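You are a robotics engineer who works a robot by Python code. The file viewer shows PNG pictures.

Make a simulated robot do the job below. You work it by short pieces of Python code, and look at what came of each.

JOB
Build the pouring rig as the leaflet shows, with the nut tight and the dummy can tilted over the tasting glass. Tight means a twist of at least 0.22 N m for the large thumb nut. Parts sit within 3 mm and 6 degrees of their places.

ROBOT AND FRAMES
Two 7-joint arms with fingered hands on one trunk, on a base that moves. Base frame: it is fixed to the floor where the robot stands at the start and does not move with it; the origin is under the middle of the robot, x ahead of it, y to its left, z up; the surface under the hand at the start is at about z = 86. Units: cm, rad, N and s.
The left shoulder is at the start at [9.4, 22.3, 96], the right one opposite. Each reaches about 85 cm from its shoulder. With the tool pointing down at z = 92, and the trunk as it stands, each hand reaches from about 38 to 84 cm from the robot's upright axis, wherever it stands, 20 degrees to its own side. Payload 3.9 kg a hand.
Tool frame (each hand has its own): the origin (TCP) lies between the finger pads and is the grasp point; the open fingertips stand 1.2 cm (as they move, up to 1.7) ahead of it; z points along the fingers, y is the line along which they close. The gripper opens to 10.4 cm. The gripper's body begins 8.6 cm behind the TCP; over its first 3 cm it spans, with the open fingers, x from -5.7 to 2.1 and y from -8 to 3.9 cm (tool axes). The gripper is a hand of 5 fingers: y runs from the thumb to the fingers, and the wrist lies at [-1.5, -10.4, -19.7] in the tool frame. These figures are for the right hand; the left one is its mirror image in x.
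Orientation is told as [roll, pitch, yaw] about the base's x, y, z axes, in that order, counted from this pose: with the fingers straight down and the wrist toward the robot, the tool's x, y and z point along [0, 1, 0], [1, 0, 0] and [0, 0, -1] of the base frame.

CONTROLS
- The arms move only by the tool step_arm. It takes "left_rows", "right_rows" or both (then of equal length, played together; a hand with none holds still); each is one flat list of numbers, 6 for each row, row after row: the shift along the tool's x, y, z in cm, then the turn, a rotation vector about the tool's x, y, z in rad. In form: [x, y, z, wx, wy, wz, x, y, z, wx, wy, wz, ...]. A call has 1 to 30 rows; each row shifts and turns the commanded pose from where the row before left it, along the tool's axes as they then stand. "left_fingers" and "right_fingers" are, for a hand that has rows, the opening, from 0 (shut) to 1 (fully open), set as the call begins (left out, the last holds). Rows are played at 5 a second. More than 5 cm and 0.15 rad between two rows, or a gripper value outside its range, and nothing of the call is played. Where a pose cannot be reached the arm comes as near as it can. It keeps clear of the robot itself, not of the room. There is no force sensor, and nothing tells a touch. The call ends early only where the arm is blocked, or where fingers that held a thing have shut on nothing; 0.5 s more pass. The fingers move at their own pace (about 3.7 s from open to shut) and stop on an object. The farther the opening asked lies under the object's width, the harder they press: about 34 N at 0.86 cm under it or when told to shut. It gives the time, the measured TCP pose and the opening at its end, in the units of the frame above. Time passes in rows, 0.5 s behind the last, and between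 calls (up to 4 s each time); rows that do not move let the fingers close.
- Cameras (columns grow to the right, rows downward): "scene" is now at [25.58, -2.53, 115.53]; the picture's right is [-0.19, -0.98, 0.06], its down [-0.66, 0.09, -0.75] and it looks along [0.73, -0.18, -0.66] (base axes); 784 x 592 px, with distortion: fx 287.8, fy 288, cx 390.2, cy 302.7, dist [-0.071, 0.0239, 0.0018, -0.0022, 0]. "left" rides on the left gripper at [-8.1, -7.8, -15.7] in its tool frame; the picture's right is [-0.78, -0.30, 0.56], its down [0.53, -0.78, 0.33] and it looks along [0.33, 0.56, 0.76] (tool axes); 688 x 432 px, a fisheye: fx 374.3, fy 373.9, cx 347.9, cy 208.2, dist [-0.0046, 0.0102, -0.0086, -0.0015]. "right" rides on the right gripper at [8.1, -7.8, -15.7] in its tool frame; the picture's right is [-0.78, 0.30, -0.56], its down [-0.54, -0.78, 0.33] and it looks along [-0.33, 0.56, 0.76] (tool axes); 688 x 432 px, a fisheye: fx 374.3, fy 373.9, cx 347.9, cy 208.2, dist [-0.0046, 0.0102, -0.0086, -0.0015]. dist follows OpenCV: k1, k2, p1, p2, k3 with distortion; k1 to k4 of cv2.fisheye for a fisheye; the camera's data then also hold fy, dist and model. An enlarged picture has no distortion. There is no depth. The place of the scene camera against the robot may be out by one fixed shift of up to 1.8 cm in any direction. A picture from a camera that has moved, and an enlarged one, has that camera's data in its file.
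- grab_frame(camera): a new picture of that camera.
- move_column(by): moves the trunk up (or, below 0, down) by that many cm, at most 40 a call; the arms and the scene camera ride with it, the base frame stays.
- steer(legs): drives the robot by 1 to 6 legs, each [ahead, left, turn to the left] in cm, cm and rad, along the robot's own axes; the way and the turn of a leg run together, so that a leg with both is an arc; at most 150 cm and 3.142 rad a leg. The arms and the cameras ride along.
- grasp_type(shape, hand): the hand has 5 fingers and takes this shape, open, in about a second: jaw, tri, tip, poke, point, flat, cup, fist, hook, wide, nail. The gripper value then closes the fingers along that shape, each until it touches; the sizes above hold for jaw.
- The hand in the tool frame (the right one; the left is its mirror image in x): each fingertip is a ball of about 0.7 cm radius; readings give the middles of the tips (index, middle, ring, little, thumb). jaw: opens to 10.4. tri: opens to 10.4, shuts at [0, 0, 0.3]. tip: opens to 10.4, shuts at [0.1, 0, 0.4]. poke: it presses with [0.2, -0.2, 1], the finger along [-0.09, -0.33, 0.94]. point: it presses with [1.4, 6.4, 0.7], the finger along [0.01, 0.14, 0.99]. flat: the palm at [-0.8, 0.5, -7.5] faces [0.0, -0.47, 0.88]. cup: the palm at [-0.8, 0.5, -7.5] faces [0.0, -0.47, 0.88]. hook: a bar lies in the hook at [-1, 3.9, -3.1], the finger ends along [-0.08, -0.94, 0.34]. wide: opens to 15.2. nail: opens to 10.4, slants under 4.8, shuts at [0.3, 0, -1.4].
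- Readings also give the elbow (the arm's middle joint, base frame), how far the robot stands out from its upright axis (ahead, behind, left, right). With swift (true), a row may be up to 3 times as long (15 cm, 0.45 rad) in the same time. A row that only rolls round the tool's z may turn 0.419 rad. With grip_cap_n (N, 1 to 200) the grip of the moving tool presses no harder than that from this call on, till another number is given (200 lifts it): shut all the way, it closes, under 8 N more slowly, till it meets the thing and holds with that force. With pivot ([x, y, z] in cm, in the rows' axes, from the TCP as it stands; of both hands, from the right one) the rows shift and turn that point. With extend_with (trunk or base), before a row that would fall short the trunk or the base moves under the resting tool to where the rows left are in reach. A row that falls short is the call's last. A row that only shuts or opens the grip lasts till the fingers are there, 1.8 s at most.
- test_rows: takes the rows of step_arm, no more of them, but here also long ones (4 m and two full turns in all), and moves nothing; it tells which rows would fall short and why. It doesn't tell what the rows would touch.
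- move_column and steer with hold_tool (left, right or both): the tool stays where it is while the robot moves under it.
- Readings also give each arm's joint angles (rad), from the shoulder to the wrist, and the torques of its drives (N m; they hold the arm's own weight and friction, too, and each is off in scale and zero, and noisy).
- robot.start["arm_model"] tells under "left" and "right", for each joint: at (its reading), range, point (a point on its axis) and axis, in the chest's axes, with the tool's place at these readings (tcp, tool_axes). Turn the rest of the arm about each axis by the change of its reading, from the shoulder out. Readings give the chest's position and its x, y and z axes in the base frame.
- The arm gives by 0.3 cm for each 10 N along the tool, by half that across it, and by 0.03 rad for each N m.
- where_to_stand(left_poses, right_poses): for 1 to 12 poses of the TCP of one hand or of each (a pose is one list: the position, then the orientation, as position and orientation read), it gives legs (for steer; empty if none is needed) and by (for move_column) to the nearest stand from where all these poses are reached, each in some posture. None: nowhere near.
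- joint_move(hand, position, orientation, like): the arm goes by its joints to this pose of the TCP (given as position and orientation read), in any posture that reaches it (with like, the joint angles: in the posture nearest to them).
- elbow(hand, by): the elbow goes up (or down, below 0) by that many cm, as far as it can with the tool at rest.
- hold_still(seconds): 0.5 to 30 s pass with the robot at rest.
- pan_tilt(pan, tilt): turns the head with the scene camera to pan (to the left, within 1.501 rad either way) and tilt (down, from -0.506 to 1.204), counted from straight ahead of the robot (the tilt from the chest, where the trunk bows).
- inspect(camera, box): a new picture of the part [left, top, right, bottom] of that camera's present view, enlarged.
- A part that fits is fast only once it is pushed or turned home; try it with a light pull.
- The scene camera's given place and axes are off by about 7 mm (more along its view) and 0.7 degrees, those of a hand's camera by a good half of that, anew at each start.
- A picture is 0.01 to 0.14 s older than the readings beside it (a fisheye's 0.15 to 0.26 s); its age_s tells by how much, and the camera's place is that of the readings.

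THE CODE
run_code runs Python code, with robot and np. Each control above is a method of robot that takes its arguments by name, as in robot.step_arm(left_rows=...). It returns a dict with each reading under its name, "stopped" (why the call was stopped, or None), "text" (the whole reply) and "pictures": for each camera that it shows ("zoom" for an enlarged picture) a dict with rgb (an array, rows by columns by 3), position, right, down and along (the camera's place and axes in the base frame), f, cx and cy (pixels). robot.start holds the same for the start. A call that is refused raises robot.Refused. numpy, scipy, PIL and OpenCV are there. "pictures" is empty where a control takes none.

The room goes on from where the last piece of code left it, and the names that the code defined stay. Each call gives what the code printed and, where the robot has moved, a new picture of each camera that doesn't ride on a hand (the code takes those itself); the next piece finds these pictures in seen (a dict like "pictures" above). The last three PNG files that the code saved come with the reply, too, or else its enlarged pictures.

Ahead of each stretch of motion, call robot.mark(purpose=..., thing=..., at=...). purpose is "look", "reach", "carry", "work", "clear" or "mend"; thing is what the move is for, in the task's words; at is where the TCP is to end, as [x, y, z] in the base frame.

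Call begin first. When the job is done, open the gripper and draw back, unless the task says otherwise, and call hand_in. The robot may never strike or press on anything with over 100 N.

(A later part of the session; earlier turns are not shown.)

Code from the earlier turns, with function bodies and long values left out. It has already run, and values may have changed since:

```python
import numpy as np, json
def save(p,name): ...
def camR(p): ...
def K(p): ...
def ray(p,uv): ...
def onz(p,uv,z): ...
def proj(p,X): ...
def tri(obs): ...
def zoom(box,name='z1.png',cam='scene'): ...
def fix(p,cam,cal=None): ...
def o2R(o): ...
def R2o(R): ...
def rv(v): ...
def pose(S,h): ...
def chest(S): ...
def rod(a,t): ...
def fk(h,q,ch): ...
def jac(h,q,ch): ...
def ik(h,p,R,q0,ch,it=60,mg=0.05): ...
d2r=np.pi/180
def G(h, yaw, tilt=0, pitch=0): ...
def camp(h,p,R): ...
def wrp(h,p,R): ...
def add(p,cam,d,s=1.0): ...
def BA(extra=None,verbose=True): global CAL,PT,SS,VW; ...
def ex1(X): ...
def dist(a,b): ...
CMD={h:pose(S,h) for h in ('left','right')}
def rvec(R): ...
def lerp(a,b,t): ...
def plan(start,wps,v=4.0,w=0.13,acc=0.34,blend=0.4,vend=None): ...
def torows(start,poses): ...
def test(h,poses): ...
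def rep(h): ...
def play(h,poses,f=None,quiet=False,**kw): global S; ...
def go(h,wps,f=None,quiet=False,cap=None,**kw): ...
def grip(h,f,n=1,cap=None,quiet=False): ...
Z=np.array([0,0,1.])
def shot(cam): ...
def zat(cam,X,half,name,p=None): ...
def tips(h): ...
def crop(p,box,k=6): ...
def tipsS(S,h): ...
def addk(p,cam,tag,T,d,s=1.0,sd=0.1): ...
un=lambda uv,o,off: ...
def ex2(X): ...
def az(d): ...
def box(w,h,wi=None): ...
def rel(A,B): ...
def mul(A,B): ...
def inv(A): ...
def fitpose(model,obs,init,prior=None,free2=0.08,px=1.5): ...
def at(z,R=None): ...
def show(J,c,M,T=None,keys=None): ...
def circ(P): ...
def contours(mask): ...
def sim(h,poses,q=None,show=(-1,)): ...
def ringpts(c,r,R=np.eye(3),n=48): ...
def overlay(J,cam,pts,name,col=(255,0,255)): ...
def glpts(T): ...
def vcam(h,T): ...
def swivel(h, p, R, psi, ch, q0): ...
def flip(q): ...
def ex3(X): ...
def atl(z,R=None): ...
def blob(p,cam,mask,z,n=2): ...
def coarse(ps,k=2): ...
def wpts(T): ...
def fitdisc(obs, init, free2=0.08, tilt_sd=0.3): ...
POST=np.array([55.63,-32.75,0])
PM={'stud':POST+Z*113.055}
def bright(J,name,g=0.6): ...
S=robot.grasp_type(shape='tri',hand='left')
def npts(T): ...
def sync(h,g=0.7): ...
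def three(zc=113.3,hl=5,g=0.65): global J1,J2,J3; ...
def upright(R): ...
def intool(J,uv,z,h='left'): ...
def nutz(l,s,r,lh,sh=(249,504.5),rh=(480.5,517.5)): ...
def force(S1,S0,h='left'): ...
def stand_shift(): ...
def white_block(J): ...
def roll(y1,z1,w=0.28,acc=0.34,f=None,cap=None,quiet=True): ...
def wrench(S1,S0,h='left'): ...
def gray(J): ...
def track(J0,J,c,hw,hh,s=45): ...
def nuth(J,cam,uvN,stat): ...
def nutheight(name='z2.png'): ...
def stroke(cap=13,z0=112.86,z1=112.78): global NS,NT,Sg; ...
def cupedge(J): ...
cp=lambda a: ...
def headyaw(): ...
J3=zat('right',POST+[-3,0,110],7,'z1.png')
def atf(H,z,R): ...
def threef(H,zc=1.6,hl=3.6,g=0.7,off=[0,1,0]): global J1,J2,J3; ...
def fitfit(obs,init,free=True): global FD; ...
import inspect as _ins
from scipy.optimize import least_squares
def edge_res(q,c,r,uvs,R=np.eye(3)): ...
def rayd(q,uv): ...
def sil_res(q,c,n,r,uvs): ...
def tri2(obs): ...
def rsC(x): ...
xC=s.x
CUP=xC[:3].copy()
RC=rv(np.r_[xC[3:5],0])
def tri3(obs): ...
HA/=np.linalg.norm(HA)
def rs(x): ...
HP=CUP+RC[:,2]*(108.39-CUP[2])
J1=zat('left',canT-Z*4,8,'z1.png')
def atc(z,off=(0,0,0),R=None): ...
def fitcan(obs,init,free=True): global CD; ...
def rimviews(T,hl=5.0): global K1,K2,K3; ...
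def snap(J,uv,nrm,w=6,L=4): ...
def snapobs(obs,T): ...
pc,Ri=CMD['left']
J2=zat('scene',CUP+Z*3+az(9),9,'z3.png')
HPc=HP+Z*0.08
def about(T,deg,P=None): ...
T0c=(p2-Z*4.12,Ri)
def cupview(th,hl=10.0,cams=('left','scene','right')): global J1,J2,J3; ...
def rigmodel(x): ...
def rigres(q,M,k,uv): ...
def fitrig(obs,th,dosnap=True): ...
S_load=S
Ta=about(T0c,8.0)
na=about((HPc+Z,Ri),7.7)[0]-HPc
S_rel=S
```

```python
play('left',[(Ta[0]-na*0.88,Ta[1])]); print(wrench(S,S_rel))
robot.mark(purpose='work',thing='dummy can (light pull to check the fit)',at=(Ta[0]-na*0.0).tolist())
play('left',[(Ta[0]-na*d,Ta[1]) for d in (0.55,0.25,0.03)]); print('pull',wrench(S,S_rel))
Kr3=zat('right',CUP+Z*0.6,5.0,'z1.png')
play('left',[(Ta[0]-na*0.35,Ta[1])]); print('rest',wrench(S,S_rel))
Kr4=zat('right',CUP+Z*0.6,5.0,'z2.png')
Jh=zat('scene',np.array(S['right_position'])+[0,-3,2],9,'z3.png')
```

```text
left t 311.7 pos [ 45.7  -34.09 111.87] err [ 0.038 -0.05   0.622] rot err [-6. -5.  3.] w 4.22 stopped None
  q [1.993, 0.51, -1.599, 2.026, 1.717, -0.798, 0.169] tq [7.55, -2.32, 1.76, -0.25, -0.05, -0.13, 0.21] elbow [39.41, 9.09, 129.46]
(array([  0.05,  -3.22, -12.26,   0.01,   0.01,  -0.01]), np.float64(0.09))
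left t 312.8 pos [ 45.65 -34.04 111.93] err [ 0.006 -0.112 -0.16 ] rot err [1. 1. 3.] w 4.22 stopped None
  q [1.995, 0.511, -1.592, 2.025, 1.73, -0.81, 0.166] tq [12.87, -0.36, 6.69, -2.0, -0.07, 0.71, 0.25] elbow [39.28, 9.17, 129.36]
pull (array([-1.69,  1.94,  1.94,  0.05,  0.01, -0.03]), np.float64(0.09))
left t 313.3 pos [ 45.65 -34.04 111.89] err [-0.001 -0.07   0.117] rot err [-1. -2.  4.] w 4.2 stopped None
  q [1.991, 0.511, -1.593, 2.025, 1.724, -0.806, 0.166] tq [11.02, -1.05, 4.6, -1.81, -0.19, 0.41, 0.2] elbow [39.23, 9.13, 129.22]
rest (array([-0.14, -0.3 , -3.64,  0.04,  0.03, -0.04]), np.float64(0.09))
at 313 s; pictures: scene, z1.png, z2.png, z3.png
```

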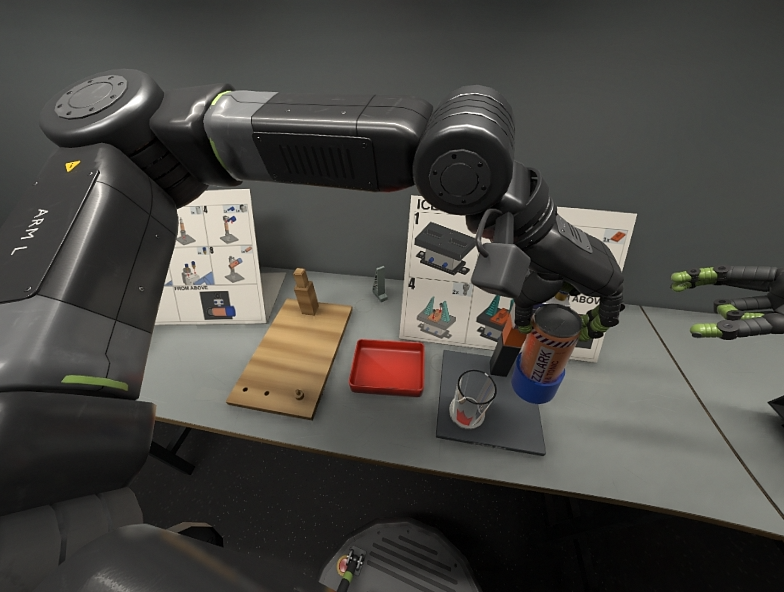

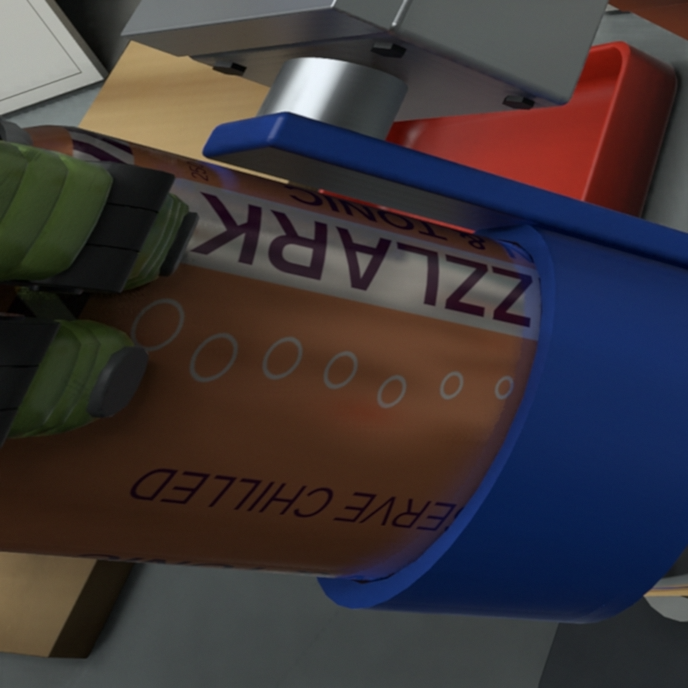

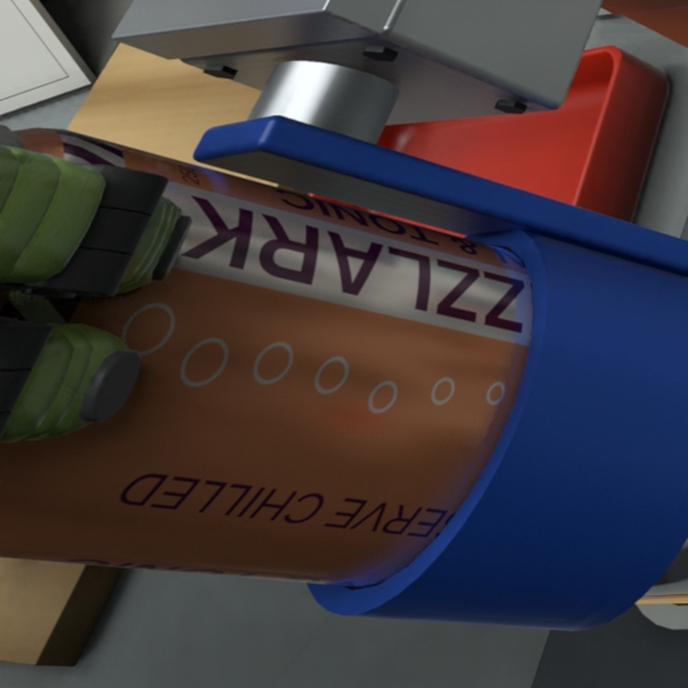

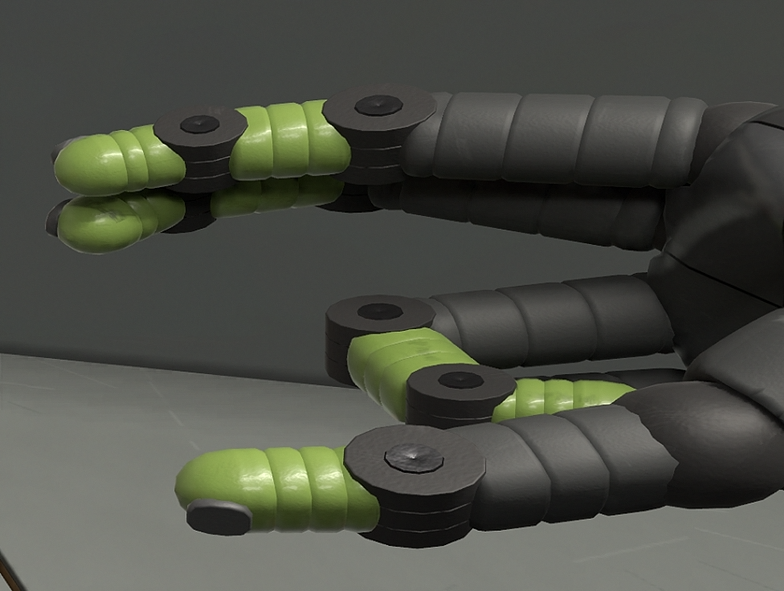

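```python
th0=7.8
def cupgrip(th,T0=88,a=-7.35,x=0.2,y=0.0,P=None):
    P=HP if P is None else P
    yv=np.cross(Z,HA)
    return about((P+HA*x+yv*y+Z*a,G('right',9.3,T0+th0)),th,P)
print(S['right_joint angles'],CMD['right'][0],[ (j['range']) for j in robot.start['arm_model']['right']['joints']] if 'joints' in robot.start['arm_model']['right'] else robot.start['arm_model']['right'].keys())
for T0_ in (80,90):
    g0=cupgrip(th0,T0_); zt=g0[1][:,2]
    B1=plan(CMD['right'],[(g0[0]-zt*8.5,g0[1]),(g0[0]-zt*4.5,g0[1])],v=3.5)
    B2=[g0]+[cupgrip(a,T0_) for a in np.linspace(th0,110,16)]
    print(T0_,g0[0],zt,len(B1)); o=sim('right',B1+B2,show=list(range(0,len(B1+B2),2))+[-1]); r=test('right',B1+B2)
```

```text
[-0.756, 1.74, 0.757, 1.965, -0.841, 0.415, -2.609] [ 57. -52. 111.] dict_keys(['at', 'range', 'point', 'axis', 'slides', 'tcp', 'tool_axes'])
80 [ 46.084 -35.361 101.107] [-0.16   0.972 -0.174] 8
0 q [-0.81  1.74  0.78  1.97 -0.77  0.39 -2.68] err 0.01 elbow [ 18. -82. 122.] wrist [ 45. -69. 119.]
2 q [-1.1   1.69  0.97  2.05 -0.53  0.34 -2.95] err 0.58 elbow [ 17. -82. 119.] wrist [ 43. -67. 114.]
4 q [-1.1   1.66  0.88  2.21 -0.52  0.25 -2.95] err 4.02 elbow [ 16. -82. 119.] wrist [ 39. -64. 112.]
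6 q [-1.1   1.72  0.8   2.31 -0.53  0.11 -2.95] err 5.74 elbow [ 18. -82. 119.] wrist [ 37. -61. 110.]
8 q [-1.1   2.21  0.41  2.21 -1.61 -0.66 -1.86] err 0.01 elbow [ 30. -76. 125.] wrist [ 39. -56. 103.]
10 q [-0.98  2.19  0.36  2.24 -1.59 -0.54 -1.9 ] err 0.0 elbow [ 29. -76. 127.] wrist [ 39. -57. 106.]
12 q [-0.75  2.19  0.29  2.3  -1.44 -0.31 -2.05] err 0.0 elbow [ 27. -76. 131.] wrist [ 39. -57. 111.]
14 q [-0.52  2.37  0.17  2.34 -1.18 -0.23 -2.24] err 0.01 elbow [ 26. -72. 137.] wrist [ 39. -56. 116.]
16 q [-0.37  2.52  0.17  2.37 -0.48 -0.11 -2.89] err 0.02 elbow [ 24. -69. 142.] wrist [ 39. -54. 120.]
18 q [-0.32  2.51  0.34  2.38 -1.87  0.3  -1.49] err 0.0 elbow [ 22. -69. 143.] wrist [ 38. -51. 124.]
20 q [-0.35  2.52  0.57  2.37 -1.69  0.63 -1.68] err 0.01 elbow [ 23. -68. 143.] wrist [ 37. -46. 127.]
22 q [-0.5   2.52  0.88  2.33 -1.66  1.04 -1.75] err 0.01 elbow [ 26. -68. 141.] wrist [ 37. -42. 129.]
24 q [-1.09  2.52  1.57  2.29 -1.82  1.79 -1.86] err 0.11 elbow [ 36. -67. 130.] wrist [ 36. -37. 130.]
-1 q [-1.09  2.52  1.57  2.29 -1.82  1.79 -1.86] err 0.11 elbow [ 36. -67. 130.] wrist [ 36. -37. 130.]
25 rows: right hand would fall short: row 4, 5, 6, 9 (row 4: joint 1, 7 at its end (1 is at the shoulder); short by 2.9 cm and 0.087 rad; another posture of the arm reaches the last pose; with extend_with the robot looks for a place from which the rows are in reach)
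right fingertips at the last pose, as now bent (base frame): [[51.5, -39.9, 110.1], [51.7, -41.4, 110.7], [46.2, -41.6, 117.0], [46.2, -42.4, 117.9], [42.0, -42.3, 110.6]]
90 [ 46.084 -35.361 101.107] [-0.162  0.987  0.   ] 8
0 q [-0.83  1.74  0.79  1.97 -0.74  0.39 -2.71] err 0.01 elbow [ 17. -82. 122.] wrist [ 45. -69. 118.]
2 q [-1.1   1.68  0.95  2.07 -0.49  0.32 -2.95] err 1.77 elbow [ 16. -82. 119.] wrist [ 42. -67. 114.]
4 q [-1.1   1.62  0.86  2.22 -0.46  0.24 -2.95] err 6.55 elbow [ 15. -82. 118.] wrist [ 38. -65. 111.]
6 q [-1.1   1.66  0.79  2.34 -0.45  0.12 -2.95] err 9.02 elbow [ 16. -82. 119.] wrist [ 36. -61. 110.]
8 q [-1.1   2.52  0.16  2.15 -1.53 -1.16 -1.77] err 0.27 elbow [ 36. -69. 128.] wrist [ 39. -57. 100.]
10 q [-1.    2.52  0.11  2.18 -1.52 -1.08 -1.79] err 0.0 elbow [ 35. -69. 130.] wrist [ 39. -57. 102.]
12 q [-0.78  2.52  0.03  2.24 -1.5  -0.85 -1.83] err 0.0 elbow [ 32. -69. 135.] wrist [ 39. -58. 107.]
14 q [-0.58  2.52  0.01  2.3  -1.47 -0.59 -1.88] err 0.0 elbow [ 28. -69. 139.] wrist [ 39. -58. 113.]
16 q [-0.41  2.52  0.06  2.34 -1.39 -0.29 -1.97] err 0.02 elbow [ 25. -69. 141.] wrist [ 39. -56. 118.]
18 q [-0.35  2.37  0.3   2.36 -1.82  0.2  -1.58] err 0.01 elbow [ 22. -72. 140.] wrist [ 39. -54. 122.]
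20 q [-0.27  2.52  0.38  2.36 -1.65  0.37 -1.7 ] err 0.0 elbow [ 21. -68. 143.] wrist [ 38. -50. 126.]
22 q [-0.34  2.52  0.65  2.34 -1.6   0.74 -1.76] err 0.01 elbow [ 23. -68. 143.] wrist [ 37. -45. 129.]
24 q [-0.56  2.52  1.02  2.3  -1.63  1.19 -1.79] err 0.0 elbow [ 28. -68. 140.] wrist [ 36. -40. 131.]
-1 q [-0.56  2.52  1.02  2.3  -1.63  1.19 -1.79] err 0.0 elbow [ 28. -68. 140.] wrist [ 36. -40. 131.]
25 rows: right hand would fall short: row 3, 4, 5, 6, 9 (row 3: joint 1, 7 at its end (1 is at the shoulder); short by 1.7 cm and 0.07 rad; another posture of the arm reaches the last pose; with extend_with the robot looks for a place from which the rows are in reach)
right fingertips at the last pose, as now bent (base frame): [[51.5, -39.8, 110.3], [51.7, -41.5, 110.6], [46.4, -42.8, 116.9], [46.5, -43.7, 117.7], [42.0, -42.3, 110.6]]
at 313 s; pictures: scene
```

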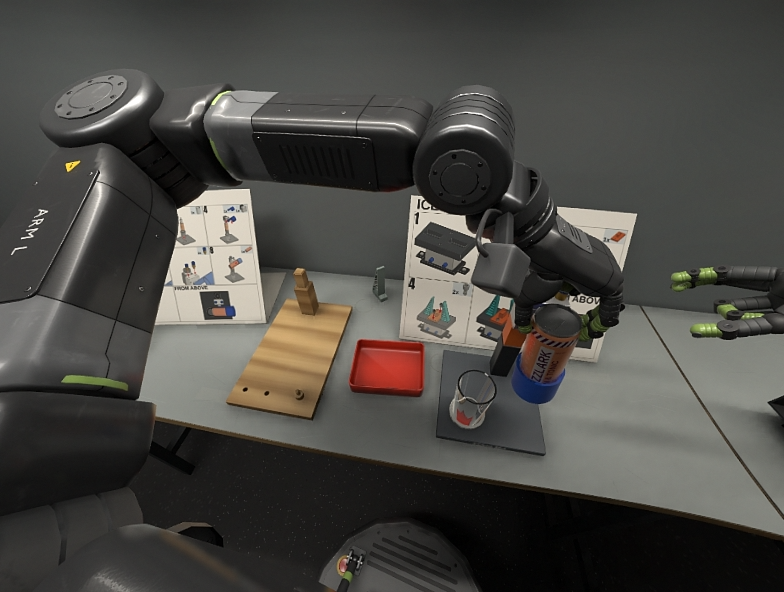

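```python
am=robot.start['arm_model']['right']; print(am['range'],am['at'])
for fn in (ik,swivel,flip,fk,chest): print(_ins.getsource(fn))
RG=np.array(am['range']); ch=chest(S); rng=np.random.default_rng(0)
g0=cupgrip(th0,82); zt=g0[1][:,2]; pre=(g0[0]-zt*8,g0[1])
path=[lerp(pre,g0,t) for t in np.linspace(0,1,5)]+[cupgrip(a,82) for a in np.linspace(th0,108,26)]
sol=[]
for i in range(120):
    q,e,P=ik('right',pre[0],pre[1],rng.uniform(RG[:,0],RG[:,1]),ch)
    if e<0.05:
        o=sim('right',path,q=q,show=()); Q=np.array([x[0] for x in o]); E=max(x[1] for x in o)
        sol.append((np.abs(q-S['right_joint angles']).max(),q,P[3],E,np.abs(np.diff(Q,axis=0)).max(),np.minimum(Q-RG[:,0],RG[:,1]-Q).min(),Q[-1],o[-1][2][3]))
for s_ in sorted(sol,key=lambda s:s[0]): print('%.2f'%s_[0],s_[1].round(2),s_[2].round(0),'E %.2f step %.2f marg %.2f'%s_[3:6],s_[6].round(2),s_[7].round(0))
```

```text
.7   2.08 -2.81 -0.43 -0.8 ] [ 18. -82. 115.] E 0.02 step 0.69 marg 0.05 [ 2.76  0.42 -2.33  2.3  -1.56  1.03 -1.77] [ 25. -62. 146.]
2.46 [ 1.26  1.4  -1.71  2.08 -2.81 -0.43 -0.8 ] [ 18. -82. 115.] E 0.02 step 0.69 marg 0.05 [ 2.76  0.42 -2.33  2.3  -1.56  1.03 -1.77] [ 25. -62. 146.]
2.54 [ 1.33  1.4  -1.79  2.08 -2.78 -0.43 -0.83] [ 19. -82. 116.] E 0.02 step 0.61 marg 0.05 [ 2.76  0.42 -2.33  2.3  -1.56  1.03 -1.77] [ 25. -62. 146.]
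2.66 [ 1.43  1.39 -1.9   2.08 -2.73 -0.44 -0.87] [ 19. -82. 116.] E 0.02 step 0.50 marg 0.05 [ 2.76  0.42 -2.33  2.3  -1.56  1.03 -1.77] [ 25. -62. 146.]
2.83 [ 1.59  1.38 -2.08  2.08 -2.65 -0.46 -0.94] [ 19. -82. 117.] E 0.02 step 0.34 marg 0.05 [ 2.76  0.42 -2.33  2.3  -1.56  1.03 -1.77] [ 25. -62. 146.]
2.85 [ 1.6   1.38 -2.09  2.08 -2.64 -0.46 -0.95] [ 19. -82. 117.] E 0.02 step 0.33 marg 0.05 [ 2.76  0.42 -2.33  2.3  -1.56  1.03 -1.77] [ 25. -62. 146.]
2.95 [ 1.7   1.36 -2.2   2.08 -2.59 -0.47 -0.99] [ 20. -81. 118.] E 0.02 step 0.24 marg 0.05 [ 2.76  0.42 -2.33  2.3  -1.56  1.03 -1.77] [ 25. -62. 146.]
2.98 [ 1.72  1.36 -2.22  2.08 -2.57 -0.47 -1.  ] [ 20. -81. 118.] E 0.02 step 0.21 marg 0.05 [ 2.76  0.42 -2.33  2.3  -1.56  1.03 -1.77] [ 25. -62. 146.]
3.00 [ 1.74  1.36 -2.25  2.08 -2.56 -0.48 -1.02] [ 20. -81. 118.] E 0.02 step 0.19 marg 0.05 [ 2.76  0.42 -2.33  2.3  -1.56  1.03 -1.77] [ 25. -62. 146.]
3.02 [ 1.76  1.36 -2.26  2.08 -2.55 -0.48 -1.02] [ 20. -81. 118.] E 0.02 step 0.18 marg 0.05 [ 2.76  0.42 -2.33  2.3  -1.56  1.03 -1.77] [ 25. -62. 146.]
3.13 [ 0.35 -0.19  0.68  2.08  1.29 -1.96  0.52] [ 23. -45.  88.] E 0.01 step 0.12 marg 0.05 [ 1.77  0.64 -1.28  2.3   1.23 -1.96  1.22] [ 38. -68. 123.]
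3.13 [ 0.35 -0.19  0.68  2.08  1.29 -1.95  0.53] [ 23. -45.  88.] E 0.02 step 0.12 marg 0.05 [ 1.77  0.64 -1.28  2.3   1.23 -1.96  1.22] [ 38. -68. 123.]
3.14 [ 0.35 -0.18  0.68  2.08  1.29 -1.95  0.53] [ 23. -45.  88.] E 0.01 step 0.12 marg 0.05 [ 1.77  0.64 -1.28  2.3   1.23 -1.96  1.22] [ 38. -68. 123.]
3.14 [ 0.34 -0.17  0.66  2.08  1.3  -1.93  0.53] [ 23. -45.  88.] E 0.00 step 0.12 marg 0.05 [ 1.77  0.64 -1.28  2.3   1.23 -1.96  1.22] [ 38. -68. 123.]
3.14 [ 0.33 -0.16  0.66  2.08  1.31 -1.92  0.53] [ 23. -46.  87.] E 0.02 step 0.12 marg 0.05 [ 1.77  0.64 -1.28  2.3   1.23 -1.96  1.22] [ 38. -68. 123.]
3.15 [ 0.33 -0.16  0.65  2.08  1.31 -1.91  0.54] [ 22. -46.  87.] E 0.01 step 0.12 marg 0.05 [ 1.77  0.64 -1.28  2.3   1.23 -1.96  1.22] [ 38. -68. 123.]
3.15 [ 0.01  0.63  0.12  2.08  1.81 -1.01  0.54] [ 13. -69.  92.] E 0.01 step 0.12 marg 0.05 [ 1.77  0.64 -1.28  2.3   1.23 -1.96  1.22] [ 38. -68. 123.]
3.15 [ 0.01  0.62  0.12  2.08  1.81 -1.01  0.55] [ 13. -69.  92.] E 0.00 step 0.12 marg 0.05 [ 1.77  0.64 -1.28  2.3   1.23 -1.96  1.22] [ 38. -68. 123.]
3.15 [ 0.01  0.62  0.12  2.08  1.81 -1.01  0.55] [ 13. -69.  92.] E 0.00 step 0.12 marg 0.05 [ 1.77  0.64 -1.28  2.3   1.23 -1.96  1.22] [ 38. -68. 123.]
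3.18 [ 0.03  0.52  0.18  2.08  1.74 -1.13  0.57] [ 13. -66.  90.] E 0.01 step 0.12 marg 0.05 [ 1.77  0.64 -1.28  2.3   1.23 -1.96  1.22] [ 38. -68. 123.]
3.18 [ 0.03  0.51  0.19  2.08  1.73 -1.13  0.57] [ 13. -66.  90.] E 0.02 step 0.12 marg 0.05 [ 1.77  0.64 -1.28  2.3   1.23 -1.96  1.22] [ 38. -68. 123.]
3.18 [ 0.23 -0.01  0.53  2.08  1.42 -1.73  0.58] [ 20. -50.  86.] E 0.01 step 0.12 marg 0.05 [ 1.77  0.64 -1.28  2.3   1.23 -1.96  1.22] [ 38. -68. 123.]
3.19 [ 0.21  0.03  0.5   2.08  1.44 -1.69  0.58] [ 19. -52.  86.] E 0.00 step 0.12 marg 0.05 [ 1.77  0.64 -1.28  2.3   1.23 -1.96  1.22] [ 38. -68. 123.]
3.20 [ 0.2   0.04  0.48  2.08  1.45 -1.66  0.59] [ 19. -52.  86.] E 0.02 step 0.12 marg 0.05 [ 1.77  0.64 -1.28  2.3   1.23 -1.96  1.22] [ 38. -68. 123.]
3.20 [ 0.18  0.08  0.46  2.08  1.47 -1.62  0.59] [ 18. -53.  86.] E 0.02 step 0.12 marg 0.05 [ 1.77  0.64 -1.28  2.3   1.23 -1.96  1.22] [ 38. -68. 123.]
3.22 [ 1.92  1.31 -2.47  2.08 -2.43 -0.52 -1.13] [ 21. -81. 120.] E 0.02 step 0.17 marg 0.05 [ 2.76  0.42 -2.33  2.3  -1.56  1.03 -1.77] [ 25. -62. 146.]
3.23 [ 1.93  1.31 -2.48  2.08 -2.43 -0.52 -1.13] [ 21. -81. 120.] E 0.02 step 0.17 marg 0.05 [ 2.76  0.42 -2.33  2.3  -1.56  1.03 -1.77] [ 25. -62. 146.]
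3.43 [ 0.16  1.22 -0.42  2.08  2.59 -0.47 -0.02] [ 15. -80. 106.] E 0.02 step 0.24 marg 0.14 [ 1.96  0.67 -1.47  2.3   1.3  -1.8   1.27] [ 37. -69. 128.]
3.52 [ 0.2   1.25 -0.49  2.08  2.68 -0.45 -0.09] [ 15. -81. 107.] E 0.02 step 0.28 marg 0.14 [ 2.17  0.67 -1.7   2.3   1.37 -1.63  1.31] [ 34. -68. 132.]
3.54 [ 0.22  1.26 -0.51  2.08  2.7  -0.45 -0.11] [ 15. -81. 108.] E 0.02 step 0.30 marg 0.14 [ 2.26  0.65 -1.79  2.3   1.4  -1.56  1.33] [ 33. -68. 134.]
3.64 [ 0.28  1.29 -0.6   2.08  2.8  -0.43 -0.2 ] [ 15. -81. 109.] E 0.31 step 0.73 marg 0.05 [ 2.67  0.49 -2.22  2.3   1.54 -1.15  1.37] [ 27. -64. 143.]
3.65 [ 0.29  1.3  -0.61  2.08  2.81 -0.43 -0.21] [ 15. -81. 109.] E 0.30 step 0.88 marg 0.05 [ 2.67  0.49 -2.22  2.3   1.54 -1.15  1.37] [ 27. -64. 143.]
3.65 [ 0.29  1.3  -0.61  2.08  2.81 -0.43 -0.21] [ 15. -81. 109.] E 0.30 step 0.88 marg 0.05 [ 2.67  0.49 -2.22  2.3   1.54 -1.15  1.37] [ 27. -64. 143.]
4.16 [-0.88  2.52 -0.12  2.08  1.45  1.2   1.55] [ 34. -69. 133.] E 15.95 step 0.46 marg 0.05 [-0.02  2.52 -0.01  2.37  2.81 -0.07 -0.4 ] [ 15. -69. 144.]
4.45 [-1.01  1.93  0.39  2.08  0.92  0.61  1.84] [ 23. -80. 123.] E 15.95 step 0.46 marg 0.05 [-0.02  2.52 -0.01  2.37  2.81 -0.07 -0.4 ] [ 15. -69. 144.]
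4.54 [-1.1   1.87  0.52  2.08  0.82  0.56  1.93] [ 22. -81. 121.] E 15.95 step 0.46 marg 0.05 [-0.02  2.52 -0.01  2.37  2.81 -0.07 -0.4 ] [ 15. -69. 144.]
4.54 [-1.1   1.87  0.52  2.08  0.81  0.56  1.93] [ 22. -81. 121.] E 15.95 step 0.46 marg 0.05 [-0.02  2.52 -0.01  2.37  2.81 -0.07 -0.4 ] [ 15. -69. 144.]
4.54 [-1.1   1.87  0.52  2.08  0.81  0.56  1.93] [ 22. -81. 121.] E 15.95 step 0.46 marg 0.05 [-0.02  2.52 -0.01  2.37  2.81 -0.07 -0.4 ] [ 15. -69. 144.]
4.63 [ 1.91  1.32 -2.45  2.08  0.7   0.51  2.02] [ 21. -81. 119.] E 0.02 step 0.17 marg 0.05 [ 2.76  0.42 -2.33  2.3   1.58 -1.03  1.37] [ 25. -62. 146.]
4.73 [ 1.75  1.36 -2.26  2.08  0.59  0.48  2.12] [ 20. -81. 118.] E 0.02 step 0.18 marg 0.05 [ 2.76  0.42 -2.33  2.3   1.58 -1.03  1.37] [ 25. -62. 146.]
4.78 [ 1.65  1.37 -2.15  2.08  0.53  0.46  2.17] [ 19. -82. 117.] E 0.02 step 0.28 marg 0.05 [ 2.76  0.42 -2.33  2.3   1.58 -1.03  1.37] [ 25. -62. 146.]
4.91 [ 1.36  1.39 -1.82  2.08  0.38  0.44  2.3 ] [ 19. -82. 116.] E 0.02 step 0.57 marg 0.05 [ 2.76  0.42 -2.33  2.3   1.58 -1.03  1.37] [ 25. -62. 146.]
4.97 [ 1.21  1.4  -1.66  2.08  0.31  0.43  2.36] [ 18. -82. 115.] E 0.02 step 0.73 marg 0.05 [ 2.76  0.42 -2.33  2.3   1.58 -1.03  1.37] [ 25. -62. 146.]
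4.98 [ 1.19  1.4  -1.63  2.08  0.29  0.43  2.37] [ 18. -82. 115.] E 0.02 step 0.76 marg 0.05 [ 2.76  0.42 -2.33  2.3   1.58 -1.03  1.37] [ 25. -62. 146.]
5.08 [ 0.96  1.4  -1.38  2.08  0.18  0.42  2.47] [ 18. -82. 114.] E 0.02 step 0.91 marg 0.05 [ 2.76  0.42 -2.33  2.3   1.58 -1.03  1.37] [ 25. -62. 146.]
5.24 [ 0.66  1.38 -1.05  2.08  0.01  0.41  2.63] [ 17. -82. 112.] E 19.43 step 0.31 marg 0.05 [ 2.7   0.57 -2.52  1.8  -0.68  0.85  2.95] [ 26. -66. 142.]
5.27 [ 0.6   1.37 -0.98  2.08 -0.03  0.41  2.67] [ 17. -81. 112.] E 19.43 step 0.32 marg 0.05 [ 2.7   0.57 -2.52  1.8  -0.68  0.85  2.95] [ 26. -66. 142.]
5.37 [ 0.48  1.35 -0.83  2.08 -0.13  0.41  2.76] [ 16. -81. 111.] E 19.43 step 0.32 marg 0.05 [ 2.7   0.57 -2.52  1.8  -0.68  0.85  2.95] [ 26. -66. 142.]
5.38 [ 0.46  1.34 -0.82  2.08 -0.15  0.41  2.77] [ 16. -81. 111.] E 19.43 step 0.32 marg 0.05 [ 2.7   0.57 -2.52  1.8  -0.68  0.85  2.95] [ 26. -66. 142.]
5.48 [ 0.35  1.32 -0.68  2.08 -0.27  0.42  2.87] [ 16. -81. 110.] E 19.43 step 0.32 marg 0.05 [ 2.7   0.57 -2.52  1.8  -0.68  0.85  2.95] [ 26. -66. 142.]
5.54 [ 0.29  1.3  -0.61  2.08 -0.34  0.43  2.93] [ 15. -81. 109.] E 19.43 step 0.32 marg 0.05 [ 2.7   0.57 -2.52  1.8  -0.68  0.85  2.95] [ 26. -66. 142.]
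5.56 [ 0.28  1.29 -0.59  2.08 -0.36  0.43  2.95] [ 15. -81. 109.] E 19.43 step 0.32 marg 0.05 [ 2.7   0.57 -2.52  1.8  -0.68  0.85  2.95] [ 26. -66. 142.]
at 313 s; pictures: none, as the robot has not moved
```

```python
def cg(th,T,a=-7.35,x=0.2,y=0.0,yaw=9.3,pitch=0):
    yv=np.cross(Z,HA)
    return (about((HP+HA*x+yv*y+Z*a,np.eye(3)),th,HP)[0],G('right',yaw,T,pitch))
print(am['range'])
for T0_,T1_ in ((55,-5),(62,-5),(70,-5)):
    g0=cg(th0,T0_); zt=g0[1][:,2]
    B1=plan(CMD['right'],[(g0[0]-zt*8.5,g0[1]),(g0[0]-zt*4.5,g0[1])],v=3.5)
    B2=[lerp(B1[-1],g0,0.5),g0]+[cg(th0+(107-th0)*t,T0_+(T1_-T0_)*t) for t in np.linspace(0,1,19)[1:]]
    print(T0_,g0[0],zt,len(B1)); o=sim('right',B1+B2,show=list(range(0,len(B1+B2),2))+[-1]); r=test('right',B1+B2)
```

```text
[[-1.15192, 2.96706], [-0.40143, 2.56563], [-2.56563, 2.56563], [0.03491, 2.51327], [-2.86234, 2.86234], [-2.00713, 2.00713], [-3.00197, 3.00197]]
55 [ 46.084 -35.361 101.107] [-0.132  0.808 -0.574] 8
0 q [-0.77  1.75  0.76  1.98 -0.83  0.4  -2.62] err 0.01 elbow [ 18. -82. 122.] wrist [ 45. -68. 119.]
2 q [-0.76  1.75  0.72  2.09 -0.91  0.37 -2.59] err 0.0 elbow [ 17. -82. 122.] wrist [ 43. -66. 118.]
4 q [-0.76  1.78  0.66  2.22 -1.02  0.31 -2.54] err 0.01 elbow [ 18. -82. 123.] wrist [ 41. -62. 117.]
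6 q [-0.74  1.94  0.5   2.3  -1.17  0.09 -2.38] err 0.01 elbow [ 21. -80. 126.] wrist [ 39. -58. 114.]
8 q [-0.71  2.22  0.32  2.33 -1.13 -0.23 -2.34] err 0.02 elbow [ 26. -76. 132.] wrist [ 39. -56. 112.]
10 q [-0.7   2.39  0.26  2.35 -1.   -0.36 -2.42] err 0.0 elbow [ 29. -72. 135.] wrist [ 39. -54. 112.]
12 q [-0.59  2.47  0.2   2.37 -0.93 -0.33 -2.45] err 0.0 elbow [ 28. -70. 138.] wrist [ 39. -54. 115.]
14 q [-0.49  2.52  0.18  2.38 -0.76 -0.25 -2.6 ] err 0.01 elbow [ 26. -69. 140.] wrist [ 38. -54. 117.]
16 q [-0.42  2.52  0.19  2.38 -0.43 -0.15 -2.95] err 3.3 elbow [ 25. -69. 141.] wrist [ 38. -53. 119.]
18 q [-0.34  2.52  0.15  2.36 -0.46 -0.08 -2.95] err 8.07 elbow [ 23. -69. 142.] wrist [ 39. -54. 121.]
20 q [-0.32  2.51  0.35  2.38 -1.9   0.31 -1.46] err 0.0 elbow [ 22. -68. 143.] wrist [ 38. -50. 124.]
22 q [-0.31  2.52  0.44  2.37 -1.72  0.46 -1.63] err 0.0 elbow [ 22. -68. 143.] wrist [ 38. -49. 126.]
24 q [-0.32  2.52  0.57  2.36 -1.63  0.64 -1.72] err 0.0 elbow [ 22. -68. 143.] wrist [ 37. -46. 128.]
26 q [-0.37  2.52  0.72  2.33 -1.59  0.84 -1.76] err 0.0 elbow [ 23. -68. 143.] wrist [ 37. -44. 130.]
-1 q [-0.41  2.52  0.81  2.32 -1.58  0.95 -1.78] err 0.0 elbow [ 24. -68. 142.] wrist [ 37. -43. 130.]
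28 rows: every row is in reach
right fingertips at the last pose, as now bent (base frame): [[51.5, -39.9, 110.0], [51.7, -41.6, 110.2], [46.5, -43.6, 116.3], [46.6, -44.7, 117.0], [42.0, -42.4, 110.2]]
62 [ 46.084 -35.361 101.107] [-0.143  0.871 -0.469] 8
0 q [-0.78  1.75  0.76  1.97 -0.81  0.4  -2.64] err 0.0 elbow [ 18. -82. 122.] wrist [ 45. -68. 119.]
2 q [-0.84  1.73  0.76  2.08 -0.79  0.36 -2.72] err 0.01 elbow [ 17. -82. 121.] wrist [ 43. -66. 117.]
4 q [-0.94  1.73  0.78  2.19 -0.72  0.29 -2.85] err 0.01 elbow [ 18. -82. 121.] wrist [ 41. -63. 114.]
6 q [-1.05  1.82  0.78  2.26 -0.69  0.13 -2.91] err 0.0 elbow [ 20. -81. 121.] wrist [ 40. -60. 112.]
8 q [-1.1   1.93  0.76  2.3  -0.74 -0.03 -2.86] err 0.02 elbow [ 23. -80. 122.] wrist [ 39. -57. 110.]
10 q [-0.96  2.08  0.57  2.32 -0.77 -0.16 -2.8 ] err 0.0 elbow [ 26. -78. 126.] wrist [ 39. -55. 110.]
12 q [-0.73  2.19  0.38  2.34 -0.67 -0.17 -2.83] err 0.0 elbow [ 26. -76. 131.] wrist [ 39. -55. 113.]
14 q [-0.56  2.33  0.26  2.36 -0.61 -0.17 -2.84] err 0.0 elbow [ 26. -73. 136.] wrist [ 39. -55. 116.]
16 q [-0.44  2.47  0.19  2.37 -0.55 -0.16 -2.83] err 0.0 elbow [ 25. -70. 140.] wrist [ 39. -54. 118.]
18 q [-0.35  2.52  0.16  2.37 -0.44 -0.09 -2.95] err 6.35 elbow [ 23. -69. 142.] wrist [ 39. -54. 121.]
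20 q [-0.33  2.47  0.34  2.38 -1.89  0.29 -1.48] err 0.01 elbow [ 22. -70. 142.] wrist [ 38. -51. 124.]
22 q [-0.29  2.52  0.41  2.37 -1.71  0.41 -1.63] err 0.0 elbow [ 22. -68. 143.] wrist [ 38. -49. 126.]
24 q [-0.31  2.52  0.55  2.36 -1.62  0.61 -1.72] err 0.0 elbow [ 22. -68. 143.] wrist [ 37. -47. 128.]
26 q [-0.36  2.52  0.71  2.33 -1.59  0.83 -1.76] err 0.0 elbow [ 23. -68. 143.] wrist [ 37. -44. 130.]
-1 q [-0.41  2.52  0.81  2.32 -1.58  0.95 -1.78] err 0.0 elbow [ 24. -68. 142.] wrist [ 37. -43. 130.]
28 rows: right hand would fall short: row 20, 21, 22, 23, 24, 25, 26, 27, 28 (row 20: joint 2, 7 at its end (1 is at the shoulder); short by 0.6 cm and 0.07 rad; another posture of the arm reaches the last pose; with extend_with the robot looks for a place from which the rows are in reach)
right fingertips at the last pose, as now bent (base frame): [[51.5, -39.9, 110.0], [51.7, -41.5, 110.2], [46.5, -43.6, 116.3], [46.6, -44.6, 117.0], [42.0, -42.3, 110.2]]
70 [ 46.084 -35.361 101.107] [-0.152  0.927 -0.342] 8
0 q [-0.79  1.75  0.77  1.97 -0.79  0.4  -2.66] err 0.0 elbow [ 18. -82. 122.] wrist [ 45. -69. 119.]
2 q [-0.94  1.71  0.83  2.06 -0.62  0.35 -2.88] err 0.0 elbow [ 17. -82. 120.] wrist [ 43. -67. 115.]
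4 q [-1.1   1.69  0.9   2.19 -0.59  0.28 -2.95] err 1.38 elbow [ 17. -82. 119.] wrist [ 40. -64. 113.]
6 q [-1.1   1.77  0.81  2.29 -0.61  0.12 -2.95] err 2.41 elbow [ 19. -82. 120.] wrist [ 39. -60. 111.]
8 q [-1.1   1.89  0.76  2.33 -0.59 -0.04 -2.95] err 2.68 elbow [ 22. -80. 122.] wrist [ 38. -57. 110.]
10 q [-1.03  2.06  0.56  2.28 -1.41 -0.25 -2.15] err 0.01 elbow [ 26. -78. 125.] wrist [ 39. -56. 108.]
12 q [-0.81  2.12  0.41  2.31 -1.19 -0.19 -2.34] err 0.0 elbow [ 26. -77. 129.] wrist [ 39. -56. 111.]
14 q [-0.61  2.27  0.25  2.34 -1.05 -0.19 -2.42] err 0.0 elbow [ 26. -75. 134.] wrist [ 39. -56. 114.]
16 q [-0.46  2.42  0.16  2.36 -0.96 -0.18 -2.44] err 0.0 elbow [ 25. -71. 139.] wrist [ 39. -55. 117.]
18 q [-0.36  2.52  0.16  2.37 -0.54 -0.11 -2.82] err 0.02 elbow [ 23. -69. 142.] wrist [ 39. -54. 120.]
20 q [-0.29  2.52  0.14  2.35 -0.39 -0.01 -2.95] err 3.03 elbow [ 22. -69. 143.] wrist [ 39. -55. 122.]
22 q [-0.28  2.52  0.37  2.37 -1.71  0.36 -1.63] err 0.0 elbow [ 21. -68. 143.] wrist [ 38. -50. 126.]
24 q [-0.3   2.52  0.52  2.36 -1.62  0.57 -1.73] err 0.0 elbow [ 22. -68. 143.] wrist [ 38. -47. 128.]
26 q [-0.36  2.52  0.7   2.33 -1.58  0.81 -1.77] err 0.0 elbow [ 23. -68. 143.] wrist [ 37. -44. 130.]
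-1 q [-0.41  2.52  0.81  2.32 -1.58  0.95 -1.78] err 0.01 elbow [ 24. -68. 142.] wrist [ 37. -43. 130.]
28 rows: right hand would fall short: row 5, 6, 10 (row 5: joint 1, 7 at its end (1 is at the shoulder); short by 2.0 cm and 0.052 rad; another posture of the arm reaches the last pose; with extend_with the robot looks for a place from which the rows are in reach)
right fingertips at the last pose, as now bent (base frame): [[51.5, -39.9, 110.0], [51.7, -41.5, 110.2], [46.5, -43.6, 116.3], [46.6, -44.6, 117.0], [42.0, -42.3, 110.2]]
at 313 s; pictures: scene
```

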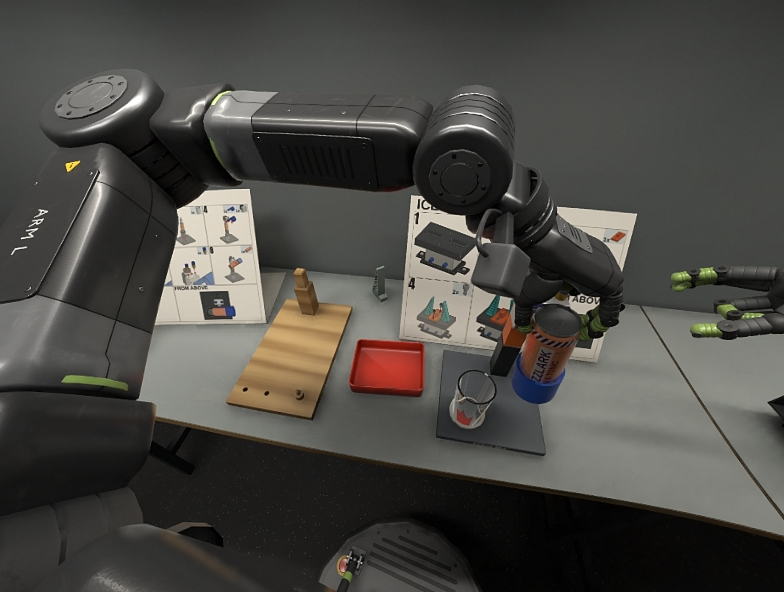

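```python
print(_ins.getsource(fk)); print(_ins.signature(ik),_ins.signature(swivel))
pl=shot('left'); save(pl,'z1.png')
q0=np.array(S['right_joint angles']); ch=chest(S)
for T0_ in (80,86):
    g0=cg(th0,T0_); zt=g0[1][:,2]; pre=(g0[0]-zt*9.5+Z*0.5,g0[1])
    q1,e,P=ik('right',pre[0],pre[1],np.array([0.02,0.75,0.03,2.05,-1.25,0.85,-2.65]),ch); print(T0_,pre[0],q1.round(2),e,P[3].round(0))
    for t in np.linspace(0,1,9):
        out=fk('right',q0+(q1-q0)*t,ch); print('  ',out[0].round(1),'z',out[1][:,2].round(2),'elb',out[2][3].round(0),'wr',out[2][5].round(0))
    path=[lerp(pre,g0,t) for t in np.linspace(0,1,4)]+[cg(a,T0_-(a-th0)) for a in np.linspace(th0,108,20)]
    o=sim('right',path,q=q1,show=list(range(0,24,3))+[-1])
```

```text
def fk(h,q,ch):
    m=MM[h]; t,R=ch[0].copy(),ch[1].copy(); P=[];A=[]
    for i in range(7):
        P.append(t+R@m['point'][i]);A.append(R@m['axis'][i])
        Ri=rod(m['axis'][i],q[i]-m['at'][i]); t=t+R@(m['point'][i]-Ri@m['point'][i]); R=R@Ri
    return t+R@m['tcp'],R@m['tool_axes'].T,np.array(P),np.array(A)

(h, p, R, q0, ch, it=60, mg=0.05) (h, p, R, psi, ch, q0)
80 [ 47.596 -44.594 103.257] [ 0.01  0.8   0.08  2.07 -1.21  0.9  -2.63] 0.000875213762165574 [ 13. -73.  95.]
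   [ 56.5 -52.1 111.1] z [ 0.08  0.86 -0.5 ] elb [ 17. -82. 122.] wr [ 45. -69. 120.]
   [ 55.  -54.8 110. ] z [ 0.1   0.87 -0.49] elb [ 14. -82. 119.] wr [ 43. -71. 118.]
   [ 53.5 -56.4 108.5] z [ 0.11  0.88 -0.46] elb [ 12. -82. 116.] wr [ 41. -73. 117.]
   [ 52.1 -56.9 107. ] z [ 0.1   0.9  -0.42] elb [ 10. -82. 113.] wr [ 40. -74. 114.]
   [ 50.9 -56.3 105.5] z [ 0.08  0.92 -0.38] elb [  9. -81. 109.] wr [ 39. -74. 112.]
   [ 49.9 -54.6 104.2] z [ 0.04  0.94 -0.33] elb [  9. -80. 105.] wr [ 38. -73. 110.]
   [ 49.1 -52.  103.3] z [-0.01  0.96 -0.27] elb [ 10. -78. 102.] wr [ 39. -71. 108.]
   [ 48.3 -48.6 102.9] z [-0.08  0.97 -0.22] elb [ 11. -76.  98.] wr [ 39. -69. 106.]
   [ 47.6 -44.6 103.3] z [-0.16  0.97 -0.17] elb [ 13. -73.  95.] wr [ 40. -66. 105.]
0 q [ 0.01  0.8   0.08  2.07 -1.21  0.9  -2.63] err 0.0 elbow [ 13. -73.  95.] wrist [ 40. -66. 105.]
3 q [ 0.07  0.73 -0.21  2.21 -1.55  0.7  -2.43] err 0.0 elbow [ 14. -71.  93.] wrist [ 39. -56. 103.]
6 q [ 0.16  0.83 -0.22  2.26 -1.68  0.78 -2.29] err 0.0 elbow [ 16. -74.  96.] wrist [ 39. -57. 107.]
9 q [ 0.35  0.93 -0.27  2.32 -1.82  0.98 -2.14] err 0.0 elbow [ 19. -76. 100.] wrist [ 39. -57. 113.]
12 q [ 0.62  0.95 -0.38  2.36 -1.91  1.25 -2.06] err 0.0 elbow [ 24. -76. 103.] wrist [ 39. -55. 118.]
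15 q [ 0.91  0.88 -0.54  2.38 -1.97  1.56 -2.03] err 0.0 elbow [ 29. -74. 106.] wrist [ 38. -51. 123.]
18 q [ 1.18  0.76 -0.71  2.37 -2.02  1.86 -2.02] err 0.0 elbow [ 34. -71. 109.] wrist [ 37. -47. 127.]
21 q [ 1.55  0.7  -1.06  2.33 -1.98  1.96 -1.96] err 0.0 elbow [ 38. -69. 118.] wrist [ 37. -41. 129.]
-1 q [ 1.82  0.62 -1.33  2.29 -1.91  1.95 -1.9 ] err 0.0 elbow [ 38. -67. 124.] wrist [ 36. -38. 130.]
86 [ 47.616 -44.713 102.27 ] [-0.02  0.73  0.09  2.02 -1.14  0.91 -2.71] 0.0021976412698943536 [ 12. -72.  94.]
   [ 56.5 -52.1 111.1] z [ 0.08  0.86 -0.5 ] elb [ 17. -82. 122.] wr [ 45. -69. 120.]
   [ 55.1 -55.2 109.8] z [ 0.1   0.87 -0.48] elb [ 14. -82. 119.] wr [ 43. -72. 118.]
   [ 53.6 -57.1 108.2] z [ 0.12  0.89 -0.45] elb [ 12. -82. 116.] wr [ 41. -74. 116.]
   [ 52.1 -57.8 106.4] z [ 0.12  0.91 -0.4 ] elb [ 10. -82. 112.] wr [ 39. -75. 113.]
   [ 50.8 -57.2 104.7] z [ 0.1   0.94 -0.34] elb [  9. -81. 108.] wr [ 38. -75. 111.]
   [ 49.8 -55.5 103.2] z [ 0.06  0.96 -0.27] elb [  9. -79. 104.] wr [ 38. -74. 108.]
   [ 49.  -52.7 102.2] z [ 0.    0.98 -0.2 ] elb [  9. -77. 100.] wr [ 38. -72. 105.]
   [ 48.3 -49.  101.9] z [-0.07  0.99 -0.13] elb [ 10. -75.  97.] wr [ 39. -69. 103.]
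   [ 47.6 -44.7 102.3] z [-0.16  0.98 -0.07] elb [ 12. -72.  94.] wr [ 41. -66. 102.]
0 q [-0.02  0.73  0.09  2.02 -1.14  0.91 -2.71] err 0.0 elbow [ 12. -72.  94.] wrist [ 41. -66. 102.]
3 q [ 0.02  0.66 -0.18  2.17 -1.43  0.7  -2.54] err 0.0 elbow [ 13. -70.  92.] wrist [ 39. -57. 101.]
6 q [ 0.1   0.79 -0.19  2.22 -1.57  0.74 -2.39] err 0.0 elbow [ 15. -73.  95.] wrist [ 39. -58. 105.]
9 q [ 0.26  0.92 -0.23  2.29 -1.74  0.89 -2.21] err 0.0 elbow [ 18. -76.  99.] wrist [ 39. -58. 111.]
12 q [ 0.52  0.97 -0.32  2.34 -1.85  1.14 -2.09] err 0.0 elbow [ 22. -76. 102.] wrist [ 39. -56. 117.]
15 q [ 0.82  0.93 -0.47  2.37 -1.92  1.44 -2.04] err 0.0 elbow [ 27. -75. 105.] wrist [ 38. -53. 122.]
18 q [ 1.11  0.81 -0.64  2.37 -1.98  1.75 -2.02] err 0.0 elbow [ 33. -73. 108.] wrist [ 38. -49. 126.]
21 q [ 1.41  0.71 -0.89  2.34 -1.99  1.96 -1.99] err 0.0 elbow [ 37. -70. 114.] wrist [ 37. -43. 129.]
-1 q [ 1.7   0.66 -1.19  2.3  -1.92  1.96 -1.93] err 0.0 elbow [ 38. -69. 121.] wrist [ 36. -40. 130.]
at 313 s; pictures: z1.png
```

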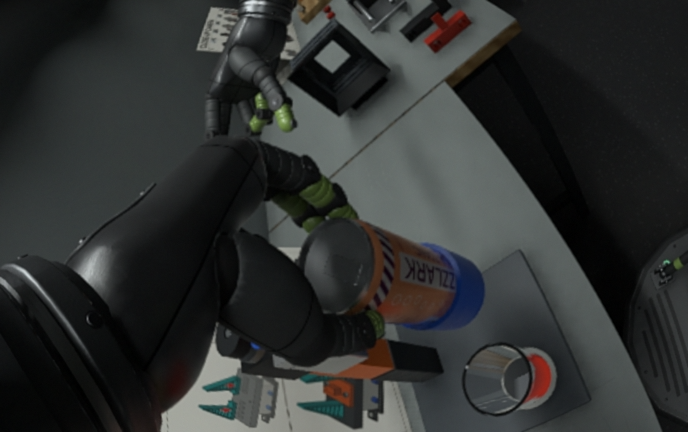

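```python
Jb=zoom([270,0,530,130],'z1.png','left'); qb=fix(Jb,'left'); print(qb['position'],Jb['rgb'].shape)
ql=fix(pl,'left')
for nm,uv in dict(tabcorner=(521,26),tabjoin=(446,82),boxnearbot=(385,85),boxbot2=(352,108),red=(470,24),red2=(433,50),grey=(380,32)).items(): print(nm,onz(ql,uv,86).round(1))
for z in (86,90,94,98): print(z,[onz(ql,uv,z).round(1).tolist() for uv in ((338,116),(390,68),(333,21),(287,76))], onz(fix(seen['scene'],'scene'),(768,403),z).round(1))
Js=zoom([724,370,784,440],'z2.png')
```

```text
[ 34.222 -25.496 125.593] (688, 688, 3)
tabcorner [ 26.9 -75.8  86. ]
tabjoin [ 42.8 -74.2  86. ]
boxnearbot [ 53.9 -84.   86. ]
boxbot2 [ 62.5 -84.4  86. ]
red [ 33.8 -84.3  86. ]
red2 [ 42.3 -84.1  86. ]
grey [  51.3 -102.9   86. ]
86 [[66.3, -85.2, 86.0], [51.8, -87.8, 86.0], [64.2, -127.7, 86.0], [83.9, -119.5, 86.0]] [ 65.9 -82.7  86. ]
90 [[63.1, -79.2, 90.0], [50.0, -81.5, 90.0], [61.2, -117.4, 90.0], [78.9, -110.0, 90.0]] [ 62.3 -78.1  90. ]
94 [[59.8, -73.1, 94.0], [48.2, -75.2, 94.0], [58.2, -107.1, 94.0], [73.9, -100.5, 94.0]] [ 58.6 -73.4  94. ]
98 [[56.6, -67.1, 98.0], [46.5, -68.9, 98.0], [55.1, -96.7, 98.0], [68.9, -91.0, 98.0]] [ 55.  -68.8  98. ]
at 313 s; pictures: z1.png, z2.png
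```

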